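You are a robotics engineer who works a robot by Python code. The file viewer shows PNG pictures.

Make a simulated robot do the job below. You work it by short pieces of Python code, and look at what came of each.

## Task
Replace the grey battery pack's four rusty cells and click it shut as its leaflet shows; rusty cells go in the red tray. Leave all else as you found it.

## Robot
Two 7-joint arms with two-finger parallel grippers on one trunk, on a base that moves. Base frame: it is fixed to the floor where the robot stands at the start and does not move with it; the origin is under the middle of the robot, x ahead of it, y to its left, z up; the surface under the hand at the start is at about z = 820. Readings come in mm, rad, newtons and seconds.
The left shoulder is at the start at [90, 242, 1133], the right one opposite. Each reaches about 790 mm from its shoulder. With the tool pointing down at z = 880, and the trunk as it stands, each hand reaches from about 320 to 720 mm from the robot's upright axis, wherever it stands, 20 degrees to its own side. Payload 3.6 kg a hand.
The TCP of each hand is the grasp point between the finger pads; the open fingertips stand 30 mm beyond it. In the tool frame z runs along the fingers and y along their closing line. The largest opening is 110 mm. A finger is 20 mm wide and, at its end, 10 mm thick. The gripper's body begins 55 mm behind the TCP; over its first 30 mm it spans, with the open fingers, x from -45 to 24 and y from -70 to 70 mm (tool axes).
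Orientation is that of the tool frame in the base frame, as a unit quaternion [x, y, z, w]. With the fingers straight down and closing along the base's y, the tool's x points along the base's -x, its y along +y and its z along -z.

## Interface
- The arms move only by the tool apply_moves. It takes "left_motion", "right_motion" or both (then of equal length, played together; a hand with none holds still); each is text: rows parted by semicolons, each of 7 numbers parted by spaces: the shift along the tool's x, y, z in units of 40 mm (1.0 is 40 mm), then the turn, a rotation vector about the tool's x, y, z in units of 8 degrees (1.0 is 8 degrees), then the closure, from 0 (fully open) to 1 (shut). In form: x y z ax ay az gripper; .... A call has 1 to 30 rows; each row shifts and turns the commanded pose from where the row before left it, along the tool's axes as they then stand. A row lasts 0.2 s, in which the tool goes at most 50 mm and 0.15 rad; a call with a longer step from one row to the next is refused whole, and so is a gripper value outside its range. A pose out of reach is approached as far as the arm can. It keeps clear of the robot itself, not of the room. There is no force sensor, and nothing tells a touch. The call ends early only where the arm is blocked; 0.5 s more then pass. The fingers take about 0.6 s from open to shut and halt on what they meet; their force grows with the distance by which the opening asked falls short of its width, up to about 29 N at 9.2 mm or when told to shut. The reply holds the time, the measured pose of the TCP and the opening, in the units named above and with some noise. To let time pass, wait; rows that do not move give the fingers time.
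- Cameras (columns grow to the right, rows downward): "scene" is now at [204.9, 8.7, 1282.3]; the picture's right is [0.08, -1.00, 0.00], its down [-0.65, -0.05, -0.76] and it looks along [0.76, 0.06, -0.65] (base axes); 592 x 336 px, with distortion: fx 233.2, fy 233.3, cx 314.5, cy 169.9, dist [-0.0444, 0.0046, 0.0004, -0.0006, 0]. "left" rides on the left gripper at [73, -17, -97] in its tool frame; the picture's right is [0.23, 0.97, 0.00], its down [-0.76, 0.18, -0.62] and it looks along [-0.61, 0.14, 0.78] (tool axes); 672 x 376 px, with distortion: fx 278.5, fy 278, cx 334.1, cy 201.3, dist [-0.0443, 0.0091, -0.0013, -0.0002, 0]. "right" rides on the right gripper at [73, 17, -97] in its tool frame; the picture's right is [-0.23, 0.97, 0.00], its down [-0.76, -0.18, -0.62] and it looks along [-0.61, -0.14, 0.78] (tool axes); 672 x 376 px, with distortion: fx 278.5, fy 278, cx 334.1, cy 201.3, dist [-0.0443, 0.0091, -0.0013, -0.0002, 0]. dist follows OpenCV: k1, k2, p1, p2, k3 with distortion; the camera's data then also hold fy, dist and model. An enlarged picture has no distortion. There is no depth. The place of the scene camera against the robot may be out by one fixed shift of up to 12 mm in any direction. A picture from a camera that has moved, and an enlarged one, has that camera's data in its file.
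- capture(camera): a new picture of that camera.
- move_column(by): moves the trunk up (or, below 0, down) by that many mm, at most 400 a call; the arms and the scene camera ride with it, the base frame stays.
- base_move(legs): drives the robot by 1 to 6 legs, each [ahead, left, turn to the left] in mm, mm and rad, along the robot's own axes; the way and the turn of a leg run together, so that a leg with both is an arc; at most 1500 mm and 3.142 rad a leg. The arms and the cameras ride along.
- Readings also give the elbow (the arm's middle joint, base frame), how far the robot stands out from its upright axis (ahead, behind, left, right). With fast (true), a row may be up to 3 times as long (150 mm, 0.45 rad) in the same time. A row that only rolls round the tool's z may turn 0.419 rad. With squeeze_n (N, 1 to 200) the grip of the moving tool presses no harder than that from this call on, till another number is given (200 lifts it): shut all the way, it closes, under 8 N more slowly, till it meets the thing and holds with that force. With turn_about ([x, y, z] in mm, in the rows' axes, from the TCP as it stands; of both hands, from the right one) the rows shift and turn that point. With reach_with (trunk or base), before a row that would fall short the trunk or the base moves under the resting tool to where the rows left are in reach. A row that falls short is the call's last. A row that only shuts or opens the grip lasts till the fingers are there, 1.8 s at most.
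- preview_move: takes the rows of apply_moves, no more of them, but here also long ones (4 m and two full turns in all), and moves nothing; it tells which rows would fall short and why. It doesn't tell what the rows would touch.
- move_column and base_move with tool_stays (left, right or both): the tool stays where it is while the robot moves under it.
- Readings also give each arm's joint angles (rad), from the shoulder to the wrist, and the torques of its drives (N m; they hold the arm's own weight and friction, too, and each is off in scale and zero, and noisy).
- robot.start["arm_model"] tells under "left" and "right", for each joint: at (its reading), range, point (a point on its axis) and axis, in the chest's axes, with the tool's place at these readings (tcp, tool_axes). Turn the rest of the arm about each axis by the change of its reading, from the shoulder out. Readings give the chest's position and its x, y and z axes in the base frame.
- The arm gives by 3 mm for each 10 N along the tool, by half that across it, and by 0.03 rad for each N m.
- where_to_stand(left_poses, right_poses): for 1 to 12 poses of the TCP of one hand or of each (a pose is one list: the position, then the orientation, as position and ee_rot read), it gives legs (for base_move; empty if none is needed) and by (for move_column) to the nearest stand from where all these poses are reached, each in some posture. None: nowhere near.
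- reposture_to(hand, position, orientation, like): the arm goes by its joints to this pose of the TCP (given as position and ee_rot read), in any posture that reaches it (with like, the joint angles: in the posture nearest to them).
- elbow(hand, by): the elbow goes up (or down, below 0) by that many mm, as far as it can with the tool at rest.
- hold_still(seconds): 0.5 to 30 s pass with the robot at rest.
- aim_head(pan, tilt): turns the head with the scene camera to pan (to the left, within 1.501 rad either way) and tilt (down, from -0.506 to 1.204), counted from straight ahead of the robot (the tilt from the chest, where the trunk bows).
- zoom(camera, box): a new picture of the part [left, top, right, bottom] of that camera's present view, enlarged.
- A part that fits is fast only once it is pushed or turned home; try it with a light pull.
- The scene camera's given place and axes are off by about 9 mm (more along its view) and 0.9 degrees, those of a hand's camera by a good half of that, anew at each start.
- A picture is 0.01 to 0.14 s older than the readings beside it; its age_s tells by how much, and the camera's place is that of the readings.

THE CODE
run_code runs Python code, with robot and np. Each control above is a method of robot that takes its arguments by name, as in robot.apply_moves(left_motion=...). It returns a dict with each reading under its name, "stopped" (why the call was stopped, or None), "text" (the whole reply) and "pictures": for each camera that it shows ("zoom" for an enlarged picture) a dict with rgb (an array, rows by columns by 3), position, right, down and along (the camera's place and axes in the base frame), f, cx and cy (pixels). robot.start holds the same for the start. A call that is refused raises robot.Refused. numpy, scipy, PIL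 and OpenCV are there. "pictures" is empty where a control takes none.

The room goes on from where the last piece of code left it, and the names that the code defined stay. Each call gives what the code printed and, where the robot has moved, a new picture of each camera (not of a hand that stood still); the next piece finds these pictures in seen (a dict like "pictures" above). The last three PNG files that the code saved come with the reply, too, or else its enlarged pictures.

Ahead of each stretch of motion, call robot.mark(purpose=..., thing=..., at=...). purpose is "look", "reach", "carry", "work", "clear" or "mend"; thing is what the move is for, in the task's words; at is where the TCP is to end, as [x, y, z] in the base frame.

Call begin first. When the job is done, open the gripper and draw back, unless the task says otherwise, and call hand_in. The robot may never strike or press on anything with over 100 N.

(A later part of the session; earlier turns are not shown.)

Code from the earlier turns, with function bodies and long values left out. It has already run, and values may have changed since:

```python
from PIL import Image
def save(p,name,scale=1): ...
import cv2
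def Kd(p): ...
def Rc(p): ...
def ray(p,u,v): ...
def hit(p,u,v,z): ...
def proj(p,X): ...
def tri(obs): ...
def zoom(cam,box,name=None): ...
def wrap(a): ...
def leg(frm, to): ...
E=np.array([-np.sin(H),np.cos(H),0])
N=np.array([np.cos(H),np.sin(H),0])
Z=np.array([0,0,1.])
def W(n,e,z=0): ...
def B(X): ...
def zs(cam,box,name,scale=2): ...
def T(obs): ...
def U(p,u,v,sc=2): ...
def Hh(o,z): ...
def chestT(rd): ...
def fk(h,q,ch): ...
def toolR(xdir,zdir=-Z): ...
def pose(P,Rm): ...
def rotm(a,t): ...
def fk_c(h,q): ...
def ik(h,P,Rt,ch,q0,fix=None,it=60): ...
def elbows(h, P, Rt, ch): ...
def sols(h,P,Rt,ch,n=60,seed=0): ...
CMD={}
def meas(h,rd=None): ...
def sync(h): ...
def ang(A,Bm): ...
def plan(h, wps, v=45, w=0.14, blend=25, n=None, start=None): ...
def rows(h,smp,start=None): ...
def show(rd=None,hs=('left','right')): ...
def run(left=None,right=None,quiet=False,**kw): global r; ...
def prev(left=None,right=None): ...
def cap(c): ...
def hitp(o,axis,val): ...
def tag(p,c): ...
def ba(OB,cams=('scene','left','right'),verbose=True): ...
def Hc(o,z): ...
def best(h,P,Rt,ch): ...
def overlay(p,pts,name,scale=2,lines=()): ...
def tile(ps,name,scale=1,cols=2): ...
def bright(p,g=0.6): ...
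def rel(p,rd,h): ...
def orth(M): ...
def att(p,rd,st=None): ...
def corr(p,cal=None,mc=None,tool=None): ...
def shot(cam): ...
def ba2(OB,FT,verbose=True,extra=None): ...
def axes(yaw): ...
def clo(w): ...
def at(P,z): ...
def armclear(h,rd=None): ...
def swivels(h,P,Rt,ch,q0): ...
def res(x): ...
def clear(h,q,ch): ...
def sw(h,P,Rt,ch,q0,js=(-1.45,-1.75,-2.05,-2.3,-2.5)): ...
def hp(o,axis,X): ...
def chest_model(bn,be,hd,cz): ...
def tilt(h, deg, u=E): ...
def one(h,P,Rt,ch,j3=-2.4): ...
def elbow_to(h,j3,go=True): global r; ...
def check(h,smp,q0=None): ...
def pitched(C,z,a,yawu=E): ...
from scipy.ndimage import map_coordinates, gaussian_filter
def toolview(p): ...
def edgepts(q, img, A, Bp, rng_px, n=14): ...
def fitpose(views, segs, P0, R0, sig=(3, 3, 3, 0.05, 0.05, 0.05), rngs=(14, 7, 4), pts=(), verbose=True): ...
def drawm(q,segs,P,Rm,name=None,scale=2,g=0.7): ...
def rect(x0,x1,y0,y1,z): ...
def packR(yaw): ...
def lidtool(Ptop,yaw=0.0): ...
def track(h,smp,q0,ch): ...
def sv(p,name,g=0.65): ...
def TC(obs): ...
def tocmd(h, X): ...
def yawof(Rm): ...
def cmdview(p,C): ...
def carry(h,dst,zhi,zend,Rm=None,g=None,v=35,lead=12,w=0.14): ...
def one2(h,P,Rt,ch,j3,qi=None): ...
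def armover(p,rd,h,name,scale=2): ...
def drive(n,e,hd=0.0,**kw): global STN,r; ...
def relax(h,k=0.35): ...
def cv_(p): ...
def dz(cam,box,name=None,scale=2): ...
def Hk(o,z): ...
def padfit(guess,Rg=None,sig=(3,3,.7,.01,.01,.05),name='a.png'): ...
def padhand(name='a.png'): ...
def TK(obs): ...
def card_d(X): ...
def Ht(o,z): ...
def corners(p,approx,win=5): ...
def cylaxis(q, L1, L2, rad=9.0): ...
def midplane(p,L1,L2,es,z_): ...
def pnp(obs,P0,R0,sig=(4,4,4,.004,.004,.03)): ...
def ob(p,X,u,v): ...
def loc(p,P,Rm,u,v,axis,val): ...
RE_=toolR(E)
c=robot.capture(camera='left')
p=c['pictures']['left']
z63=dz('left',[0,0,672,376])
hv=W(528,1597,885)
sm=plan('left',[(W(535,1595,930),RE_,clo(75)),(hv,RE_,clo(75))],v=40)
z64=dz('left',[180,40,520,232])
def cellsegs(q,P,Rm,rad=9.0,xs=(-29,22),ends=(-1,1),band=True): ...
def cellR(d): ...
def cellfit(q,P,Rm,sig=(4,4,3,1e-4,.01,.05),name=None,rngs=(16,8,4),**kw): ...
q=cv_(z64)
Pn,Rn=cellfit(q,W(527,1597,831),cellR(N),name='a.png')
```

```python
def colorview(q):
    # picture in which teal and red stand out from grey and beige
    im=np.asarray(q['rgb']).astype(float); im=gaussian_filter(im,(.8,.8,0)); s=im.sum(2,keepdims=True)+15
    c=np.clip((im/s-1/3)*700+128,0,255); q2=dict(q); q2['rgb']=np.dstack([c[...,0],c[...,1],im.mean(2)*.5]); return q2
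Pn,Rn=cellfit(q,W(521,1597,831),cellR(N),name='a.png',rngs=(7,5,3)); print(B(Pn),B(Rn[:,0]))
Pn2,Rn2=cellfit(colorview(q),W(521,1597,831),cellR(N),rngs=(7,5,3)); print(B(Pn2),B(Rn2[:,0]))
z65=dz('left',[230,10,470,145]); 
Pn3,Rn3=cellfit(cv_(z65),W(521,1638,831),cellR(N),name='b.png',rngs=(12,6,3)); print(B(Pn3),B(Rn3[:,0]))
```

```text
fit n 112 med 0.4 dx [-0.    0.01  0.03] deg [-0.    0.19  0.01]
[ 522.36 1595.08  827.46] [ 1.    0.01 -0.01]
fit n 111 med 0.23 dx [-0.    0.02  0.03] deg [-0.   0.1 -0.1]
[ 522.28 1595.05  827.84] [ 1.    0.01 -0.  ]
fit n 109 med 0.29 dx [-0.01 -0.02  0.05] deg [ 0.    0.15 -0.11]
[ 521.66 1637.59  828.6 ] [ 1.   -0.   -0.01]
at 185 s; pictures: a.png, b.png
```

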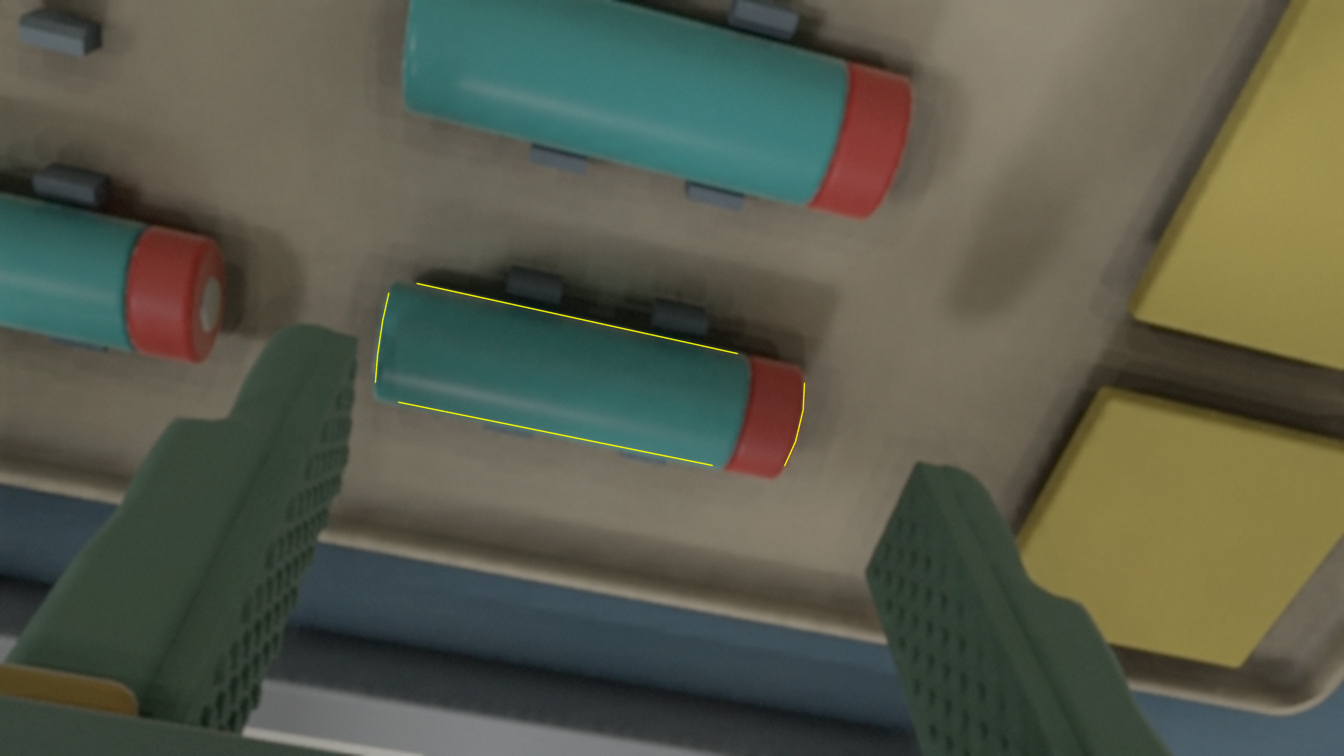

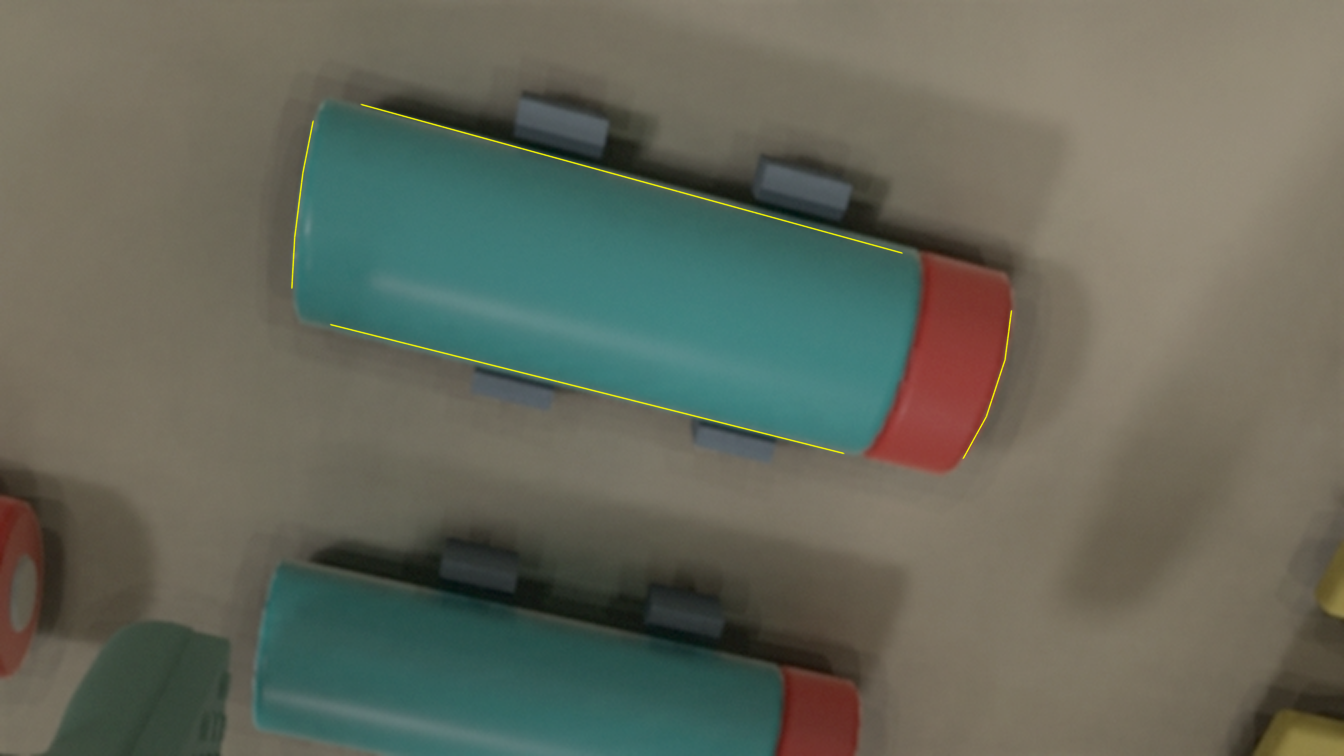

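```python
def cellsegs(q,P,Rm,rad=9.0,xs=(-29,21),ends=(-1,1)):
    o=Rm.T@(np.array(q['position'])-P); d=np.hypot(o[1],o[2]); f0=np.arctan2(o[2],o[1]); dl=np.arccos(rad/d)
    pt=lambda x,f,rr=rad:(x,rr*np.cos(f),rr*np.sin(f))
    S=[(pt(xs[0],f),pt(xs[1],f)) for f in (f0-dl,f0+dl)]
    for s in ends:
        c=f0 if s*o[0]<32.5 else f0+np.pi; xe=31.5 if s>0 else -32.4
        fs=c+np.linspace(-.9,.9,4)
        S+=[(pt(xe,a,rad-.6),pt(xe,b,rad-.6)) for a,b in zip(fs,fs[1:])]
    return S
Pn,Rn=cellfit(colorview(q),W(522,1596,830),cellR(N),rngs=(7,5,3)); print(B(Pn),B(Rn[:,0]))
Pn3,Rn3=cellfit(colorview(cv_(z65)),W(521.5,1638,830),cellR(N),rngs=(10,6,3)); print(B(Pn3),B(Rn3[:,0]))
tg=W(522.7,1596.3,863.5)
run(left=plan('left',[(at(tg,875),None,clo(73)),(tg,None,clo(73))],v=12,blend=5))
z66=dz('left',[180,40,520,232]); sv(z66,'a.png')
q=cv_(z66); Pn,Rn=cellfit(colorview(q),Pn,cellR(N),rngs=(9,5,3),ends=(1,)); print(B(Pn),B(Rn[:,0]))
```

```text
fit n 111 med 0.26 dx [-0.01  0.03  0.04] deg [-0.    0.15 -0.1 ]
[ 522.53 1596.2   829.89] [ 1.    0.01 -0.01]
fit n 110 med 0.27 dx [-0.    0.04  0.01] deg [-0.    0.1   0.07]
[ 522.04 1638.19  830.5 ] [ 1.    0.01 -0.01]
t 186.3 stopped None base [  39.45 1182.77] 0.0 chest [ 119.91 1186.26 1107.  ]
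  left [ 523.91 1596.98  863.4 ] err [ 1.21  0.68 -0.1 ] 0.005 w 74.5 el [ 268.68 1710.97 1126.4 ] q [ 2.11  1.23 -2.1   1.79  2.08 -1.57 -0.58] tq [10.73 -2.36  8.3   0.27  0.12 -0.09 -0.06]
fit n 70 med 0.31 dx [-0.01 -0.01 -0.01] deg [-0.   -0.04  0.03]
[ 523.2  1596.21  833.13] [1.   0.01 0.  ]
at 186 s; pictures: scene, left, a.png
```

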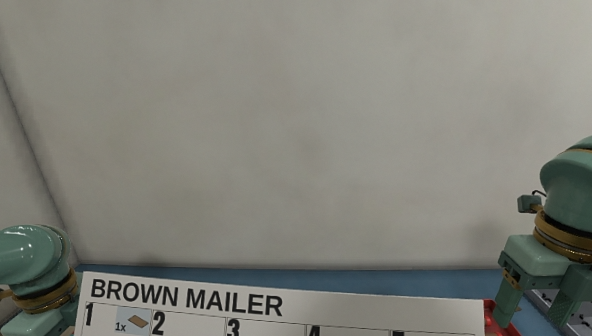

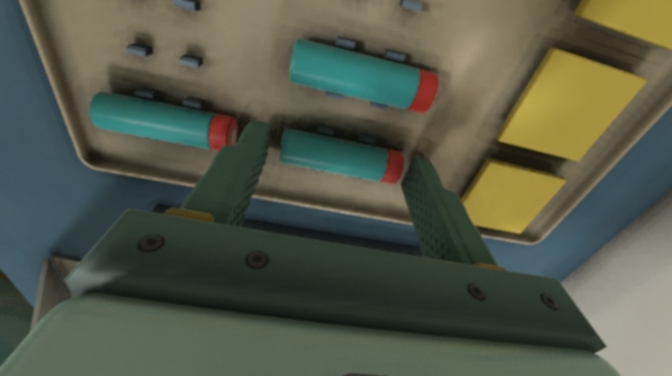

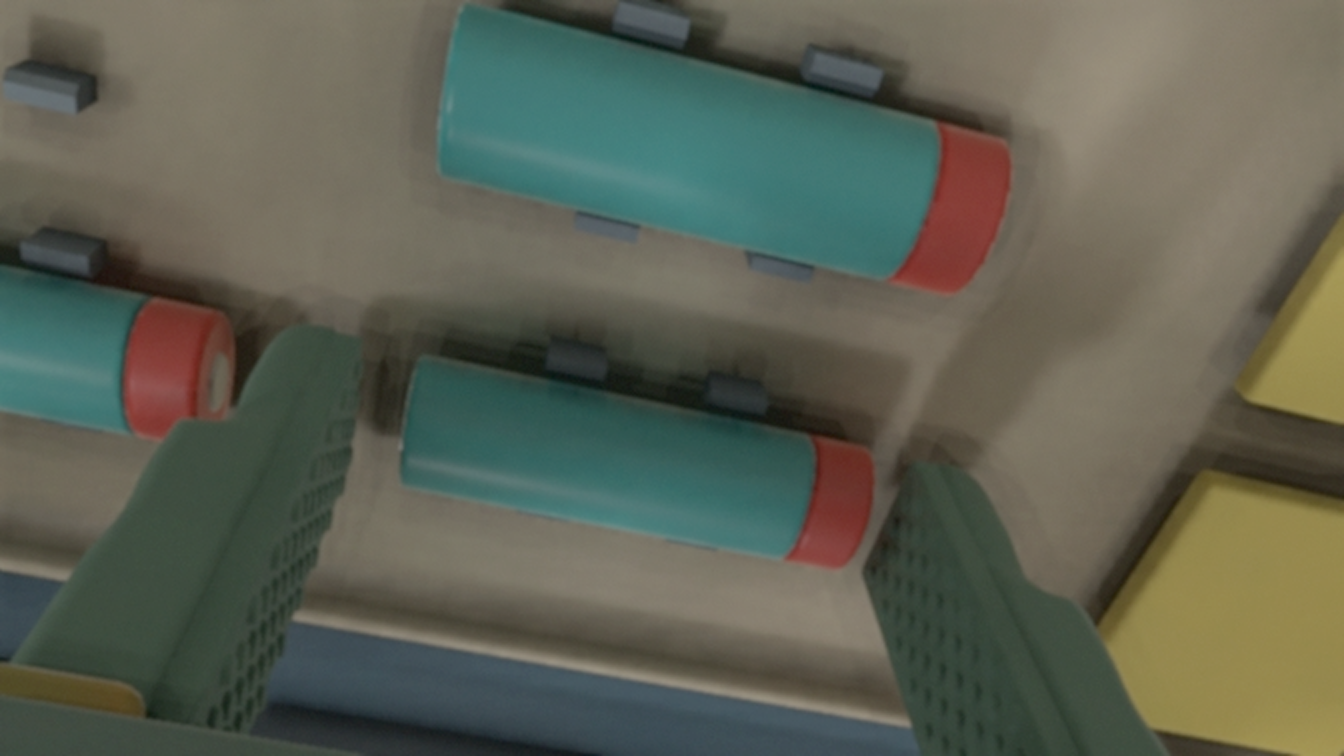

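```python
P_,R_=CMD['left']
run(left=[(P_,R_,1.0)],squeeze_n=25)
z67=dz('left',[230,80,450,204]); sv(z67,'a.png')
Pch,Rch=cellfit(colorview(toolview(z67)),np.array([0,0,32.5]),np.array([[0,1,0],[1,0,0],[0,0,-1.]]).T,rngs=(14,7,3),name='b.png',sig=(3,3,3,1e-4,.02,.03)); print(Pch,Rch[:,0])
RPN=toolR(N)
sm=plan('left',[(W(528,1590,925),),(W(613,1333,930),RPN)],v=40,blend=40)
q=check('left',sm); prev(left=sm)
```

```text
t 187.3 stopped None base [  39.45 1182.77] 0.0 chest [ 119.91 1186.26 1107.  ]
  left [ 523.96 1597.07  863.8 ] err [1.26 0.77 0.3 ] 0.003 w 64.0 el [ 268.68 1710.97 1126.4 ] q [ 2.11  1.23 -2.1   1.79  2.08 -1.57 -0.58] tq [10.02 -3.39  8.32 -0.01  0.06 -0.08 -0.11]
fit n 112 med 0.47 dx [ 0.  0. -0.] deg [-0.   -0.02  0.03]
[-1.41  0.42 32.54] [0. 1. 0.]
left rows 14 min card gap 40 at row 13 max elbow e 1713 end elbow [ 424.4  1551.36 1141.47] end q [ 1.97  0.5  -1.77  1.48  2.28 -1.77 -1.63] min lim 0.47
every row is in reach
at 187 s; pictures: scene, left, a.png, b.png
```

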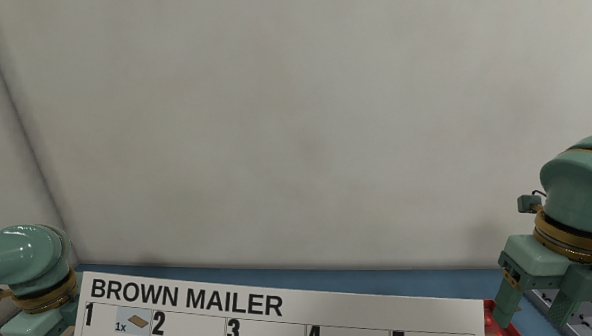

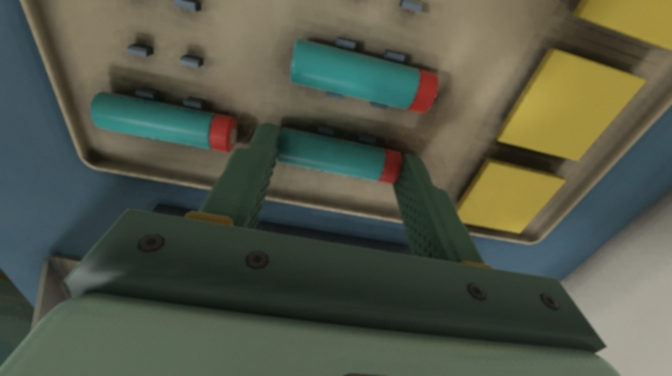

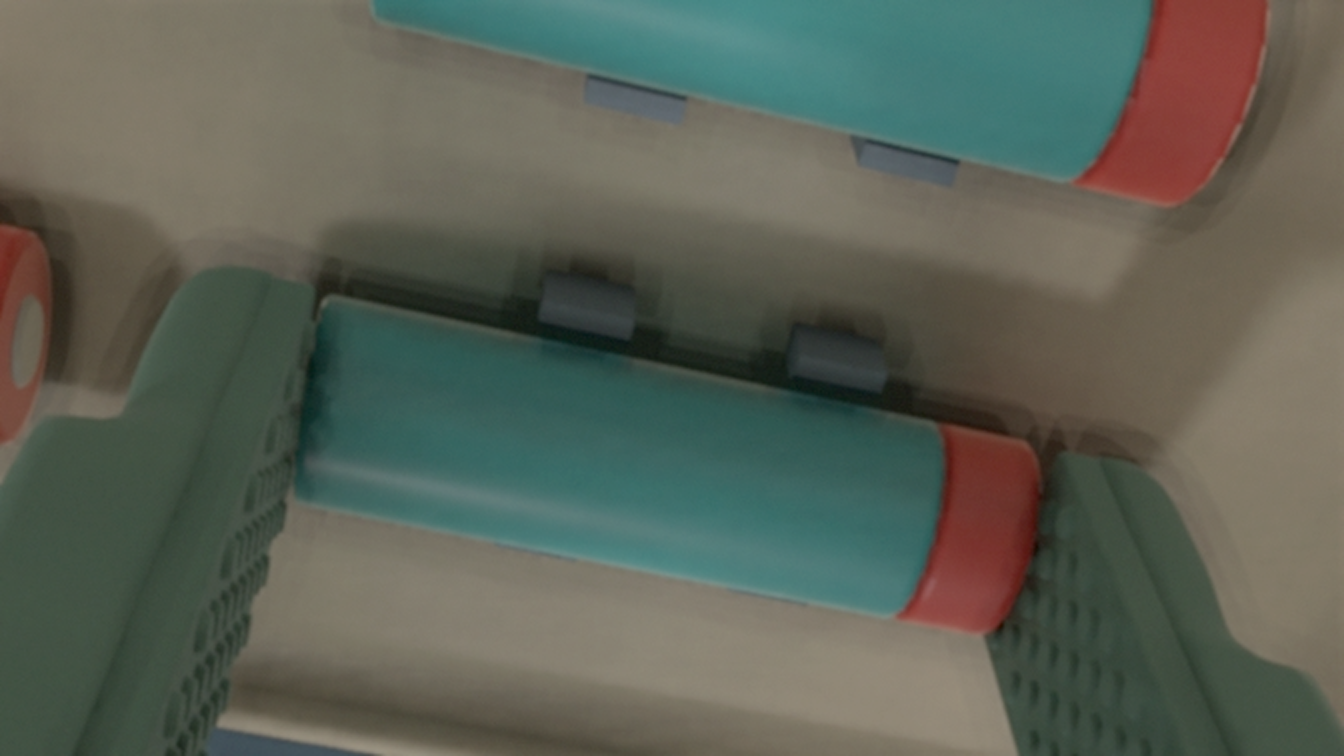

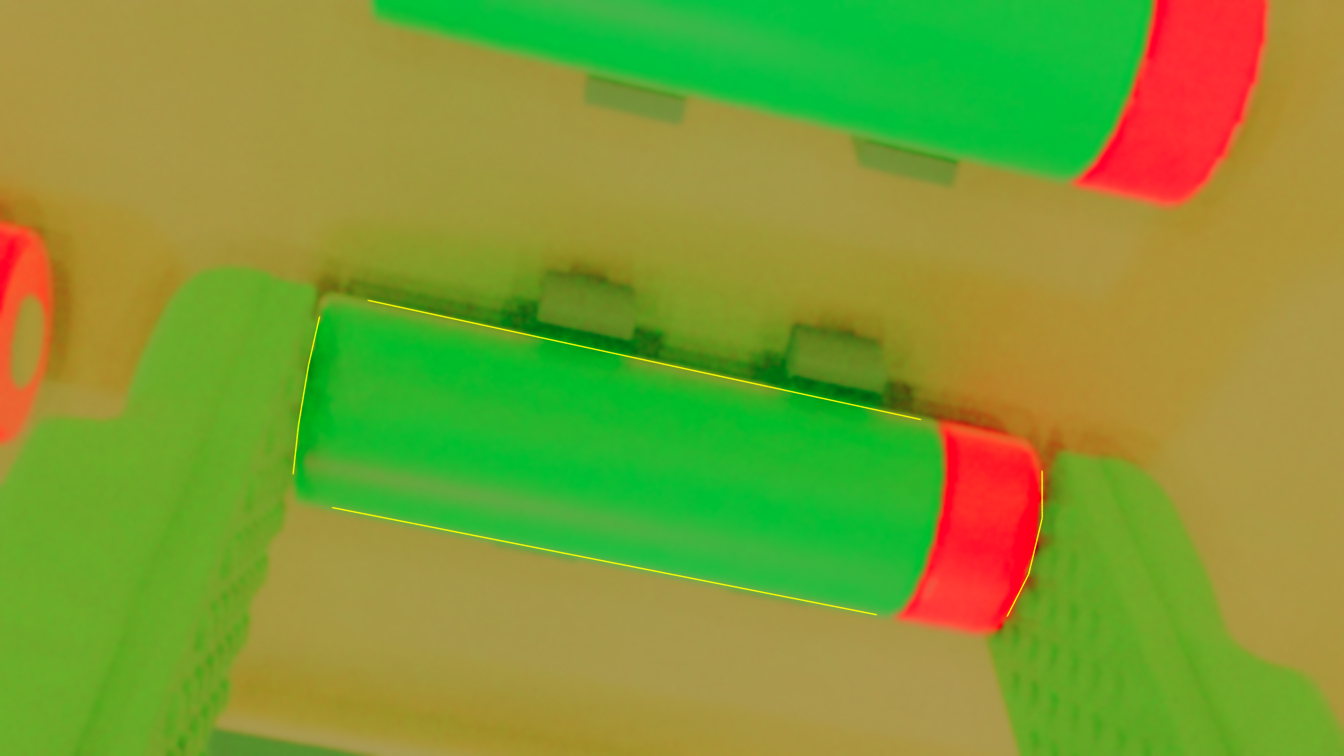

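```python
robot.mark(purpose='carry',thing='new cell into the middle-back slot',at=list(map(float,W(614,1333,867))))
P_=CMD['left'][0]
sm=plan('left',[(at(P_,885),),(W(560,1560,930),),(W(615,1370,932),RPN),(W(615,1333,920),RPN)],v=35,blend=30)
q=check('left',sm)
run(left=sm); print(armclear('left'))
z68=dz('left',[130,0,600,264]); sv(z68,'a.png')
```

```text
left rows 16 min card gap 36 at row 15 max elbow e 1713 end elbow [ 425.74 1550.41 1134.57] end q [ 1.94  0.5  -1.76  1.47  2.25 -1.76 -1.64] min lim 0.47
t 191.1 stopped None base [  39.45 1182.77] 0.0 chest [ 121.97 1186.38 1106.2 ]
  left [ 613.97 1334.3   921.2 ] err [-1.03  1.3   1.2 ] 0.002 w 64.0 el [ 424.97 1552.77 1142.2 ] q [ 1.96  0.5  -1.78  1.48  2.26 -1.74 -1.65] tq [15.98 -0.31  8.09 -0.03  0.12  0.04 -0.15]
39
at 191 s; pictures: scene, left, a.png
```

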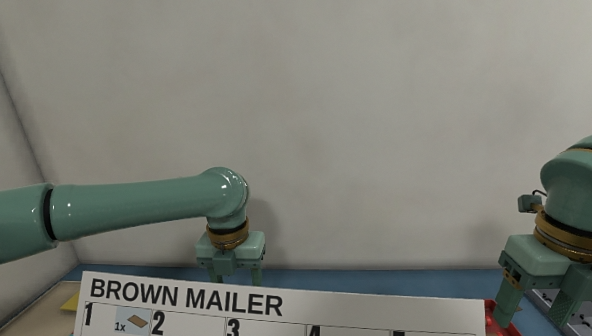

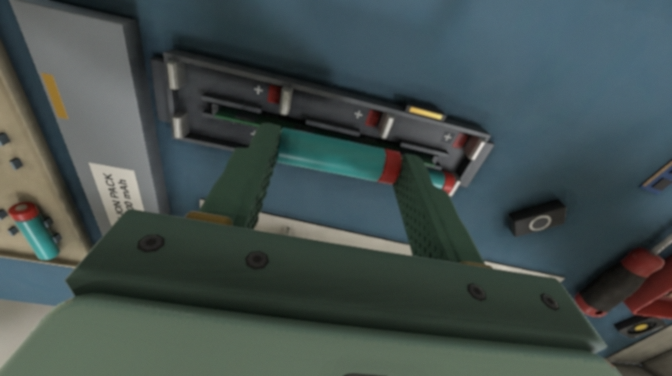

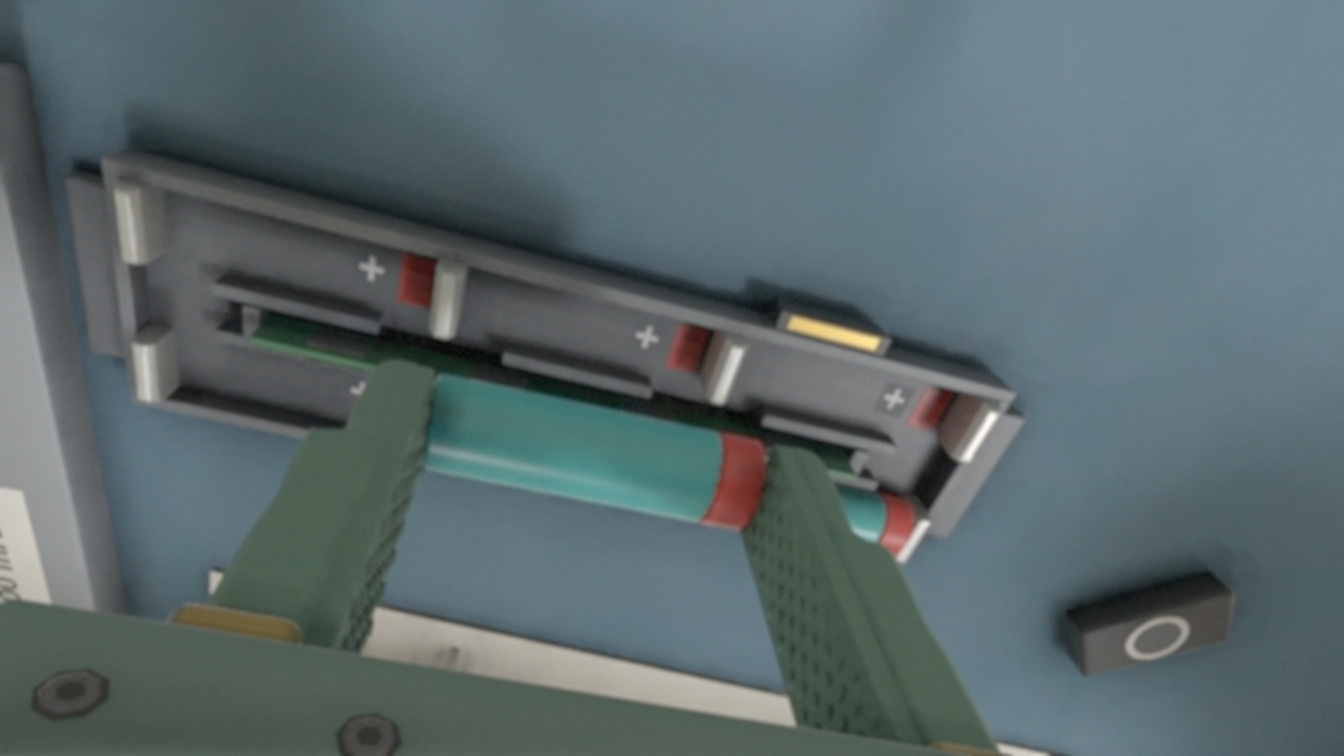

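```python
Pb,Rb=pnp([ob(z68,(88.2*0+56.5,-17.1,-9),371,268),ob(z68,(-15.9,-17.1,-9),647,336),ob(z68,(-88.2,-17.1,-9),894,398),ob(z68,(113.9,-29.7,0),103,158),ob(z68,(-113.9,-29.7,0),1015,392)],W(596.5,1333,831),packR(0.007))
elbow_to('left',-2.25)
tg=Pb+Rb@np.array([0,-17,0]); print(B(tg))
hv=at(tg,884)+1.4*N
sm=plan('left',[(hv,toolR(-Rb[:,1]))],v=20); check('left',sm)
run(left=sm); print(armclear('left'))
z69=dz('left',[130,0,600,264]); sv(z69,'a.png')
```

```text
pnp [ 598.47 1334.47  830.4 ] yaw 0.68 tilt [-0.02 -0.03] res [-0.   0.1 -0.2  0.3 -0.2 -0.   0.1 -0.2  0.2 -0.1]
left elbow by 73 [ 2.25  0.38 -2.25  1.48  2.46 -1.36 -1.9 ] (np.float64(67.16863570245931), array([ 418.87, 1520.64, 1211.42]))
t 192.3 stopped None base [  39.45 1182.77] 0.0 chest [ 120.55 1185.29 1106.1 ]
  left [ 613.92 1334.21  921.  ] err [-1.08  1.21  1.  ] 0.001 w 64.0 el [ 419.6  1521.93 1209.1 ] q [ 2.23  0.39 -2.22  1.48  2.44 -1.38 -1.88] tq [16.35  0.5   7.3  -2.16  0.08 -0.07 -0.06]
clear 64
[ 615.47 1334.27  830.4 ]
left rows 2 min card gap 43 at row 1 max elbow e 1522 end elbow [ 426.7  1522.3  1182.09] end q [ 2.14  0.39 -2.21  1.46  2.36 -1.34 -1.9 ] min lim 0.35
t 193.1 stopped None base [  39.45 1182.77] 0.0 chest [ 120.09 1186.18 1105.2 ]
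  left [ 616.86 1335.68  886.4 ] err [-0.02  1.41  2.4 ] 0.003 w 64.0 el [ 427.04 1530.43 1175.1 ] q [ 2.11  0.42 -2.13  1.47  2.31 -1.41 -1.84] tq [15.83 -0.43  7.31 -1.71 -0.02  0.06 -0.14]
39
at 193 s; pictures: scene, left, a.png
```

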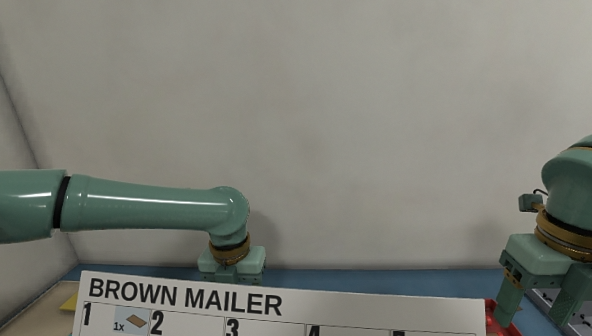

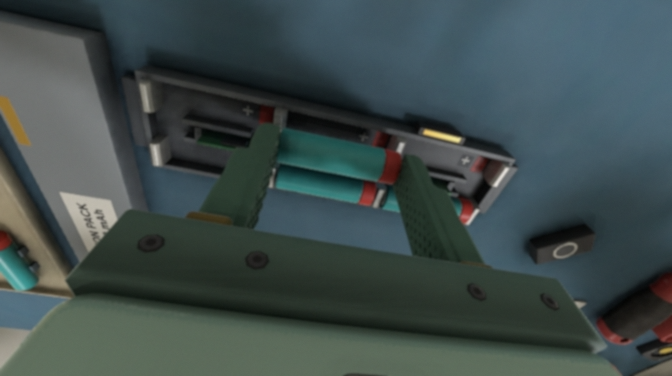

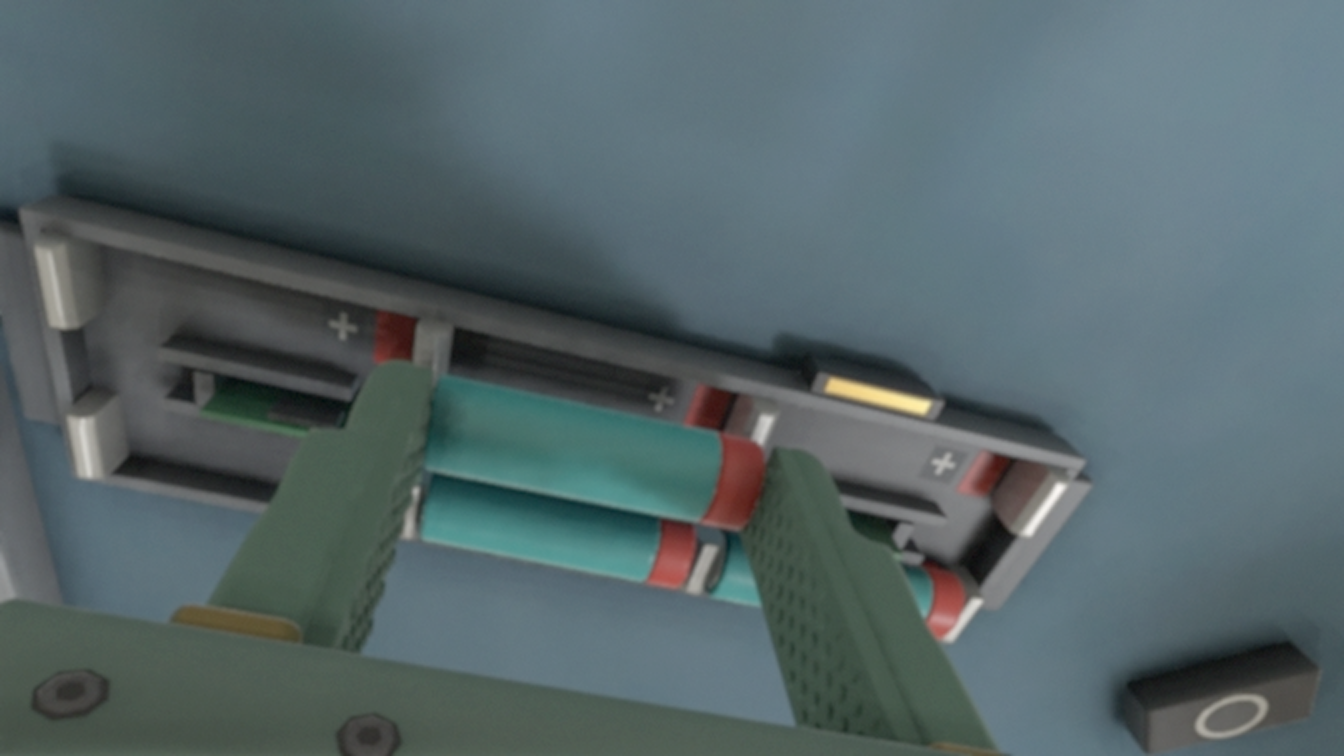

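```python
Pb,Rb=pnp([ob(z69,(56.5,-17.1,-9),342,326),ob(z69,(-15.9,-17.1,-9),661,399),ob(z69,(-88.2,-17.1,-9),943,463),ob(z69,(113.9,-29.7,0),20,209),ob(z69,(-113.9,-29.7,0),1087,461)],Pb,Rb)
z70=dz('left',[230,80,450,204]); 
Pch,Rch=cellfit(colorview(toolview(z70)),Pch,Rch,rngs=(9,5,3),sig=(3,3,3,1e-4,.02,.03)); print(Pch,Rch[:,0])
def inpack(Pc=None,Rc=None,h='left'):
    P_,R_=CMD[h]; X=Rb.T@(P_+R_@(Pch if Pc is None else Pc)-Pb); d=Rb.T@R_@(Rch if Rc is None else Rc)[:,0]
    print('cell in pack',X,'dir',np.round(d,3),'tips',Rb.T@(P_+R_@[0,0,30]-Pb)); return X,d
inpack()
CT=[((x,s*10.3,5),(x,s*25.2,5)) for x in (-108.4,-36.2,36.2,108.4) for s in (-1,1)]
RIM=[((113.9,29.7,0),(113.9,-29.7,0)),((113.9,-29.7,0),(-113.9,-29.7,0)),((-113.9,-29.7,0),(-113.9,29.7,0)),((-113.9,29.7,0),(113.9,29.7,0))]
drawm(cv_(z70),CT+RIM,Pb,Rb,'a.png')
# seated good cell in the middle-front slot
Pg,Rg_=cellfit(colorview(cv_(z70)),Pb+Rb@np.array([0,17,.3]),cellR(-Rb[:,0]),rngs=(8,5,3),sig=(2,2,.3,1e-4,.005,.01)); print(Rb.T@(Pg-Pb))
```

```text
pnp [ 598.89 1334.54  829.23] yaw 0.88 tilt [-0.05  0.02] res [-0.1  0.4 -0.   0.2  0.1  0.3  0.1 -0.3 -0.1 -0.7]
fit n 112 med 0.37 dx [-0.    0.01  0.02] deg [-0.    0.03 -0.02]
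[-1.11  0.11 31.39] [-0.03  1.    0.06]
cell in pack [ -0.1  -16.9   23.36] dir [-1.    0.02 -0.06] tips [  0.02 -18.01  24.74]
fit n 105 med 0.29 dx [-0.   -0.03  0.03] deg [-0.   -0.03 -0.2 ]
[-0.03 16.2   1.95]
at 193 s; pictures: a.png
```

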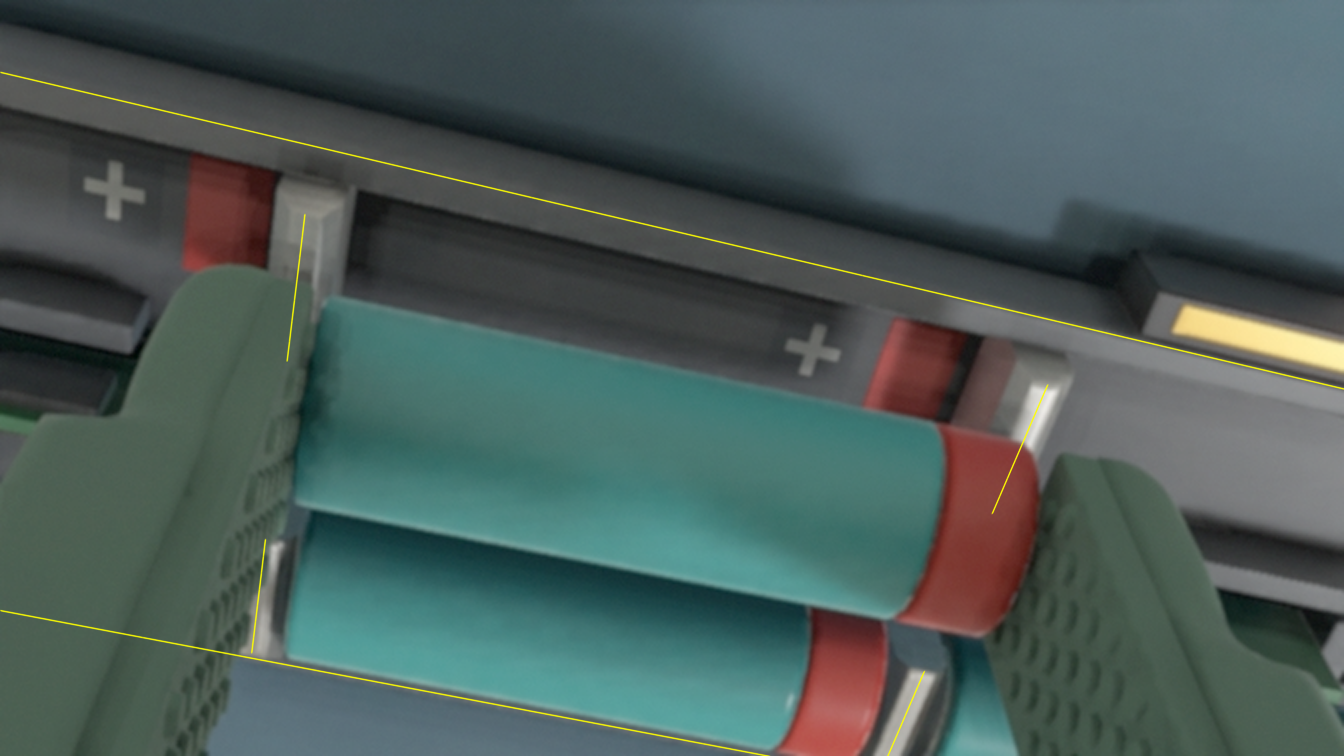

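```python
P_,R_=CMD['left']; tg=P_-18.3*Z
sm=plan('left',[(tg,)],v=7); check('left',sm)
run(left=sm); print(armclear('left'))
z71=dz('left',[130,0,600,264]); sv(z71,'a.png'); z72=dz('left',[230,80,450,204]); drawm(cv_(z72),CT+RIM,Pb,Rb,'b.png')
Pch,Rch=cellfit(colorview(toolview(z72)),Pch,Rch,rngs=(9,5,3),sig=(3,3,3,1e-4,.02,.03)); print(Pch,Rch[:,0]); inpack()
```

```text
left rows 4 min card gap 30 at row 3 max elbow e 1530 end elbow [ 430.06 1528.39 1158.87] end q [ 2.06  0.41 -2.13  1.45  2.28 -1.37 -1.86] min lim 0.43
t 194.1 stopped None base [  39.45 1182.77] 0.0 chest [ 120.95 1185.87 1104.2 ]
  left [ 615.96 1335.89  867.6 ] err [-0.91  1.62  1.9 ] 0.003 w 64.0 el [ 429.04 1528.58 1161.8 ] q [ 2.07  0.42 -2.13  1.46  2.28 -1.38 -1.84] tq [14.4  -0.15  6.62 -1.09 -0.2   0.2  -0.04]
31
fit n 99 med 0.39 dx [ 0.15 -0.28 -0.74] deg [-0.   -1.72  0.85]
[-1.46  0.33 32.88] [-0.  1.  0.]
cell in pack [ -0.32 -16.53   3.56] dir [-1.   -0.   -0.01] tips [  0.01 -17.99   6.44]
at 194 s; pictures: scene, left, a.png, b.png
```

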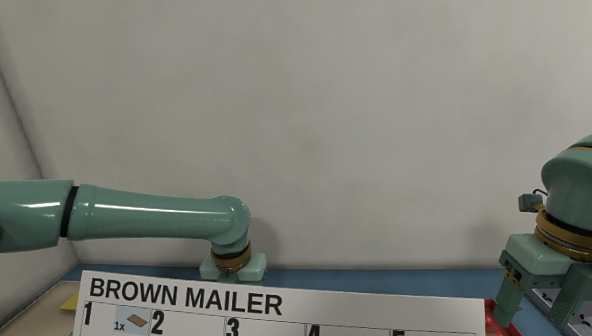

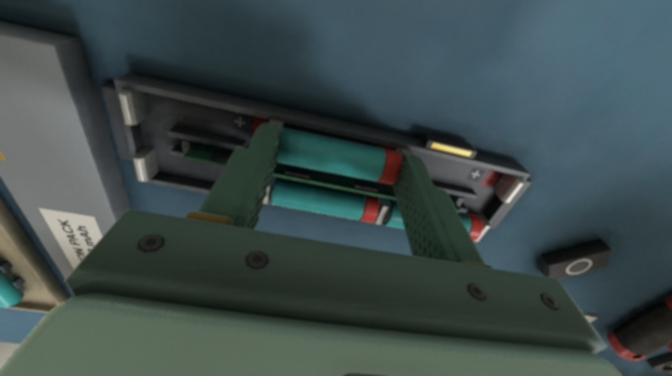

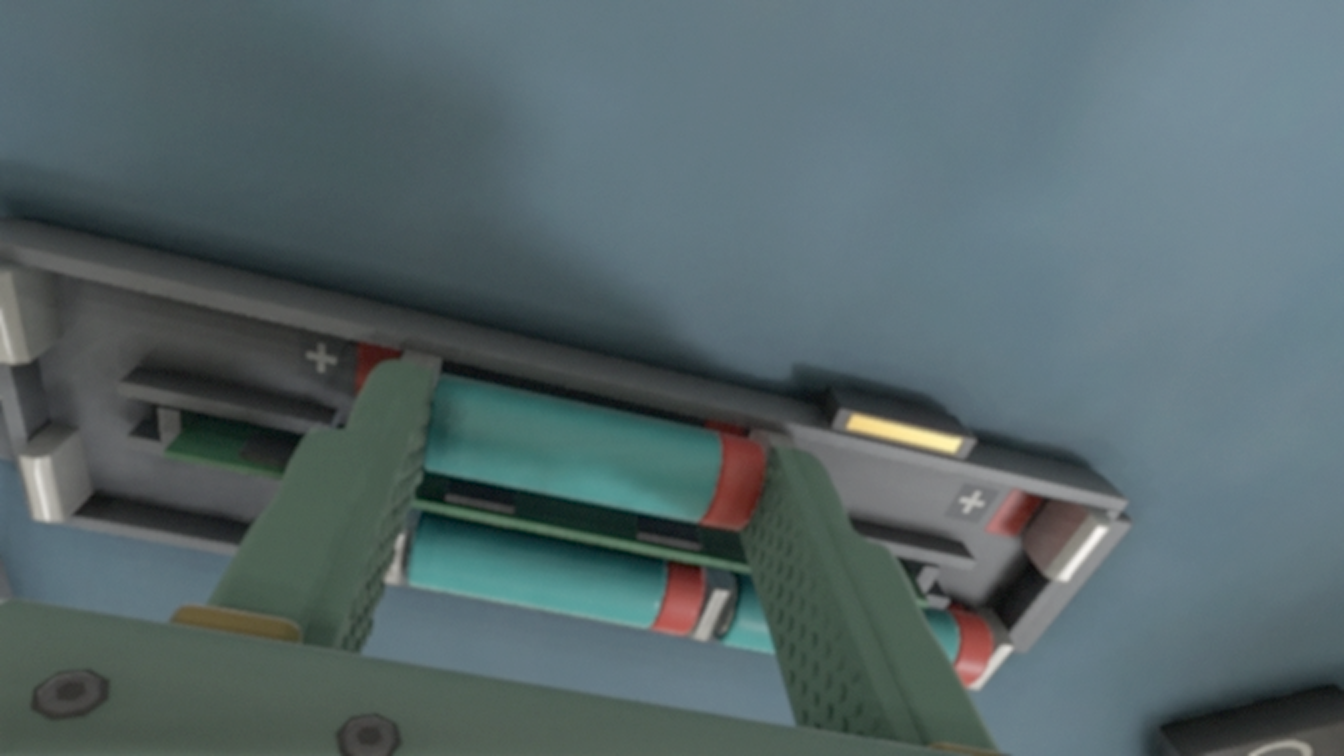

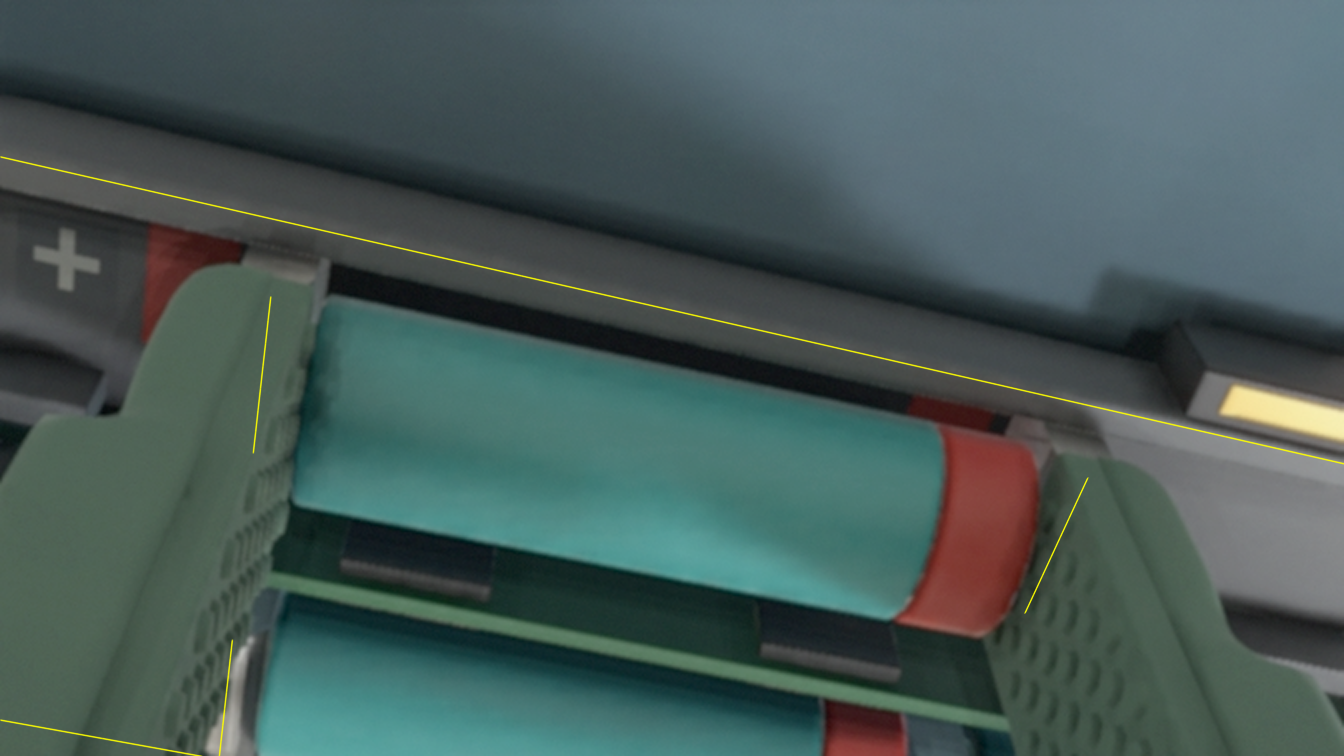

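```python
P_,R_=CMD['left']
robot.mark(purpose='clear',thing='new cell in the middle-back slot',at=list(map(float,at(P_,895))))
run(left=[(P_,R_,clo(70)),(P_+3*Z,R_,clo(70)),(P_+14*Z,R_,clo(70))],quiet=True)
z73=dz('left',[230,80,450,204]); sv(z73,'b.png')
Pg,Rg_=cellfit(colorview(cv_(z73)),Pb+Rb@np.array([0,-17,1]),cellR(-Rb[:,0]),rngs=(9,5,3),sig=(2,2,2,1e-4,.02,.02)); print('new cell',Rb.T@(Pg-Pb),Rb.T@Rg_[:,0])
RPE=toolR(Rb[:,0]); gRF=Pb+Rb@np.array([-97.5,17,0])
sm=plan('left',[(at(P_,905)-10*E,None,clo(66)),(at(gRF,915),RPE,clo(23))],v=35,blend=15)
q=check('left',sm)
```

```text
fit n 112 med 0.21 dx [ 0.02 -0.04 -0.08] deg [-0.   -0.24  0.11]
new cell [  1.01 -18.29   2.35] [-1.    0.01 -0.02]
left rows 13 min card gap 42 at row 0 max elbow e 1528 end elbow [ 427.24 1451.61 1222.08] end q [ 2.27  0.15 -2.24  1.5   2.5  -1.28 -0.19] min lim 0.32
at 196 s; pictures: scene, left, b.png
```

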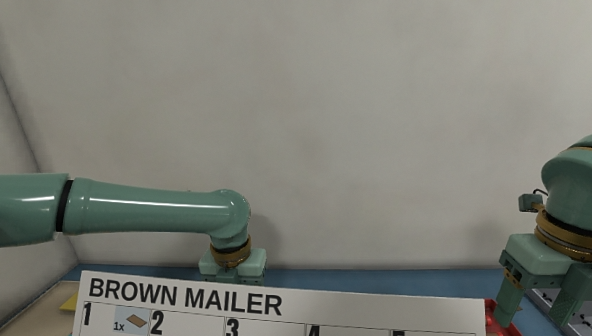

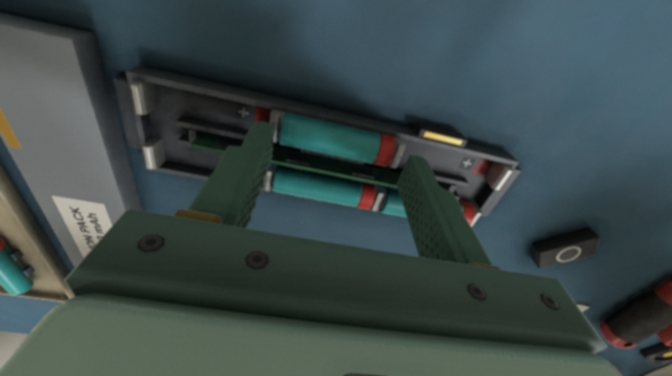

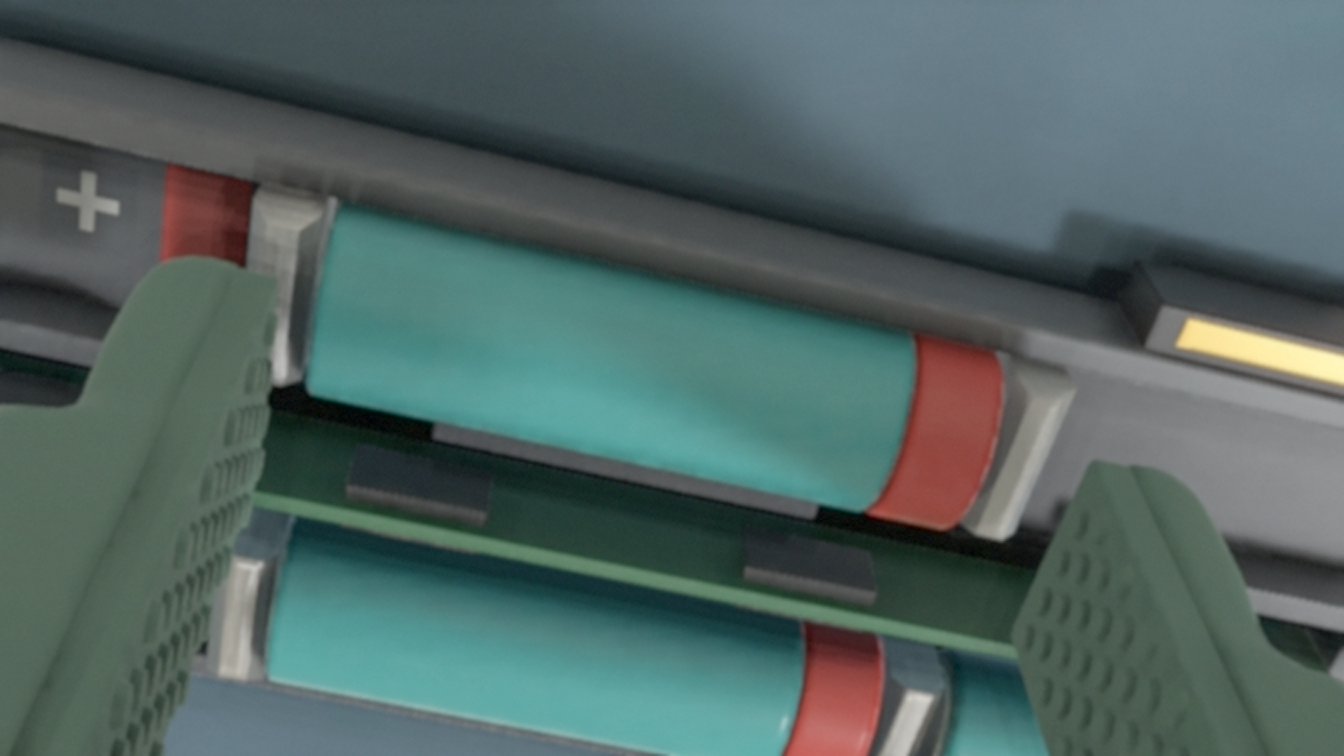

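```python
robot.mark(purpose='reach',thing='good cell parked in the right-front slot',at=list(map(float,at(gRF,861))))
P_=CMD['left'][0]
sm=plan('left',[(at(P_,903)-12*E,None,clo(64)),(at(gRF,905),RPE,clo(23))],v=35,blend=15)
q=check('left',sm)
run(left=sm); print(armclear('left'))
z74=dz('left',[180,0,500,240]); sv(z74,'a.png')
```

```text
left rows 13 min card gap 41 at row 0 max elbow e 1527 end elbow [ 429.39 1450.1  1217.35] end q [ 2.26  0.15 -2.25  1.5   2.48 -1.26 -0.19] min lim 0.31
t 198.9 stopped None base [  39.45 1182.77] 0.0 chest [ 122.29 1186.11 1101.7 ]
  left [ 579.95 1238.78  903.6 ] err [-0.45  1.47 -1.4 ] 0.004 w 23.0 el [ 437.73 1464.83 1201.1 ] q [ 2.2   0.2  -2.14  1.51  2.41 -1.36 -0.1 ] tq [15.69  2.07  6.78 -1.74 -0.04  0.04 -0.09]
55
at 199 s; pictures: scene, left, a.png
```

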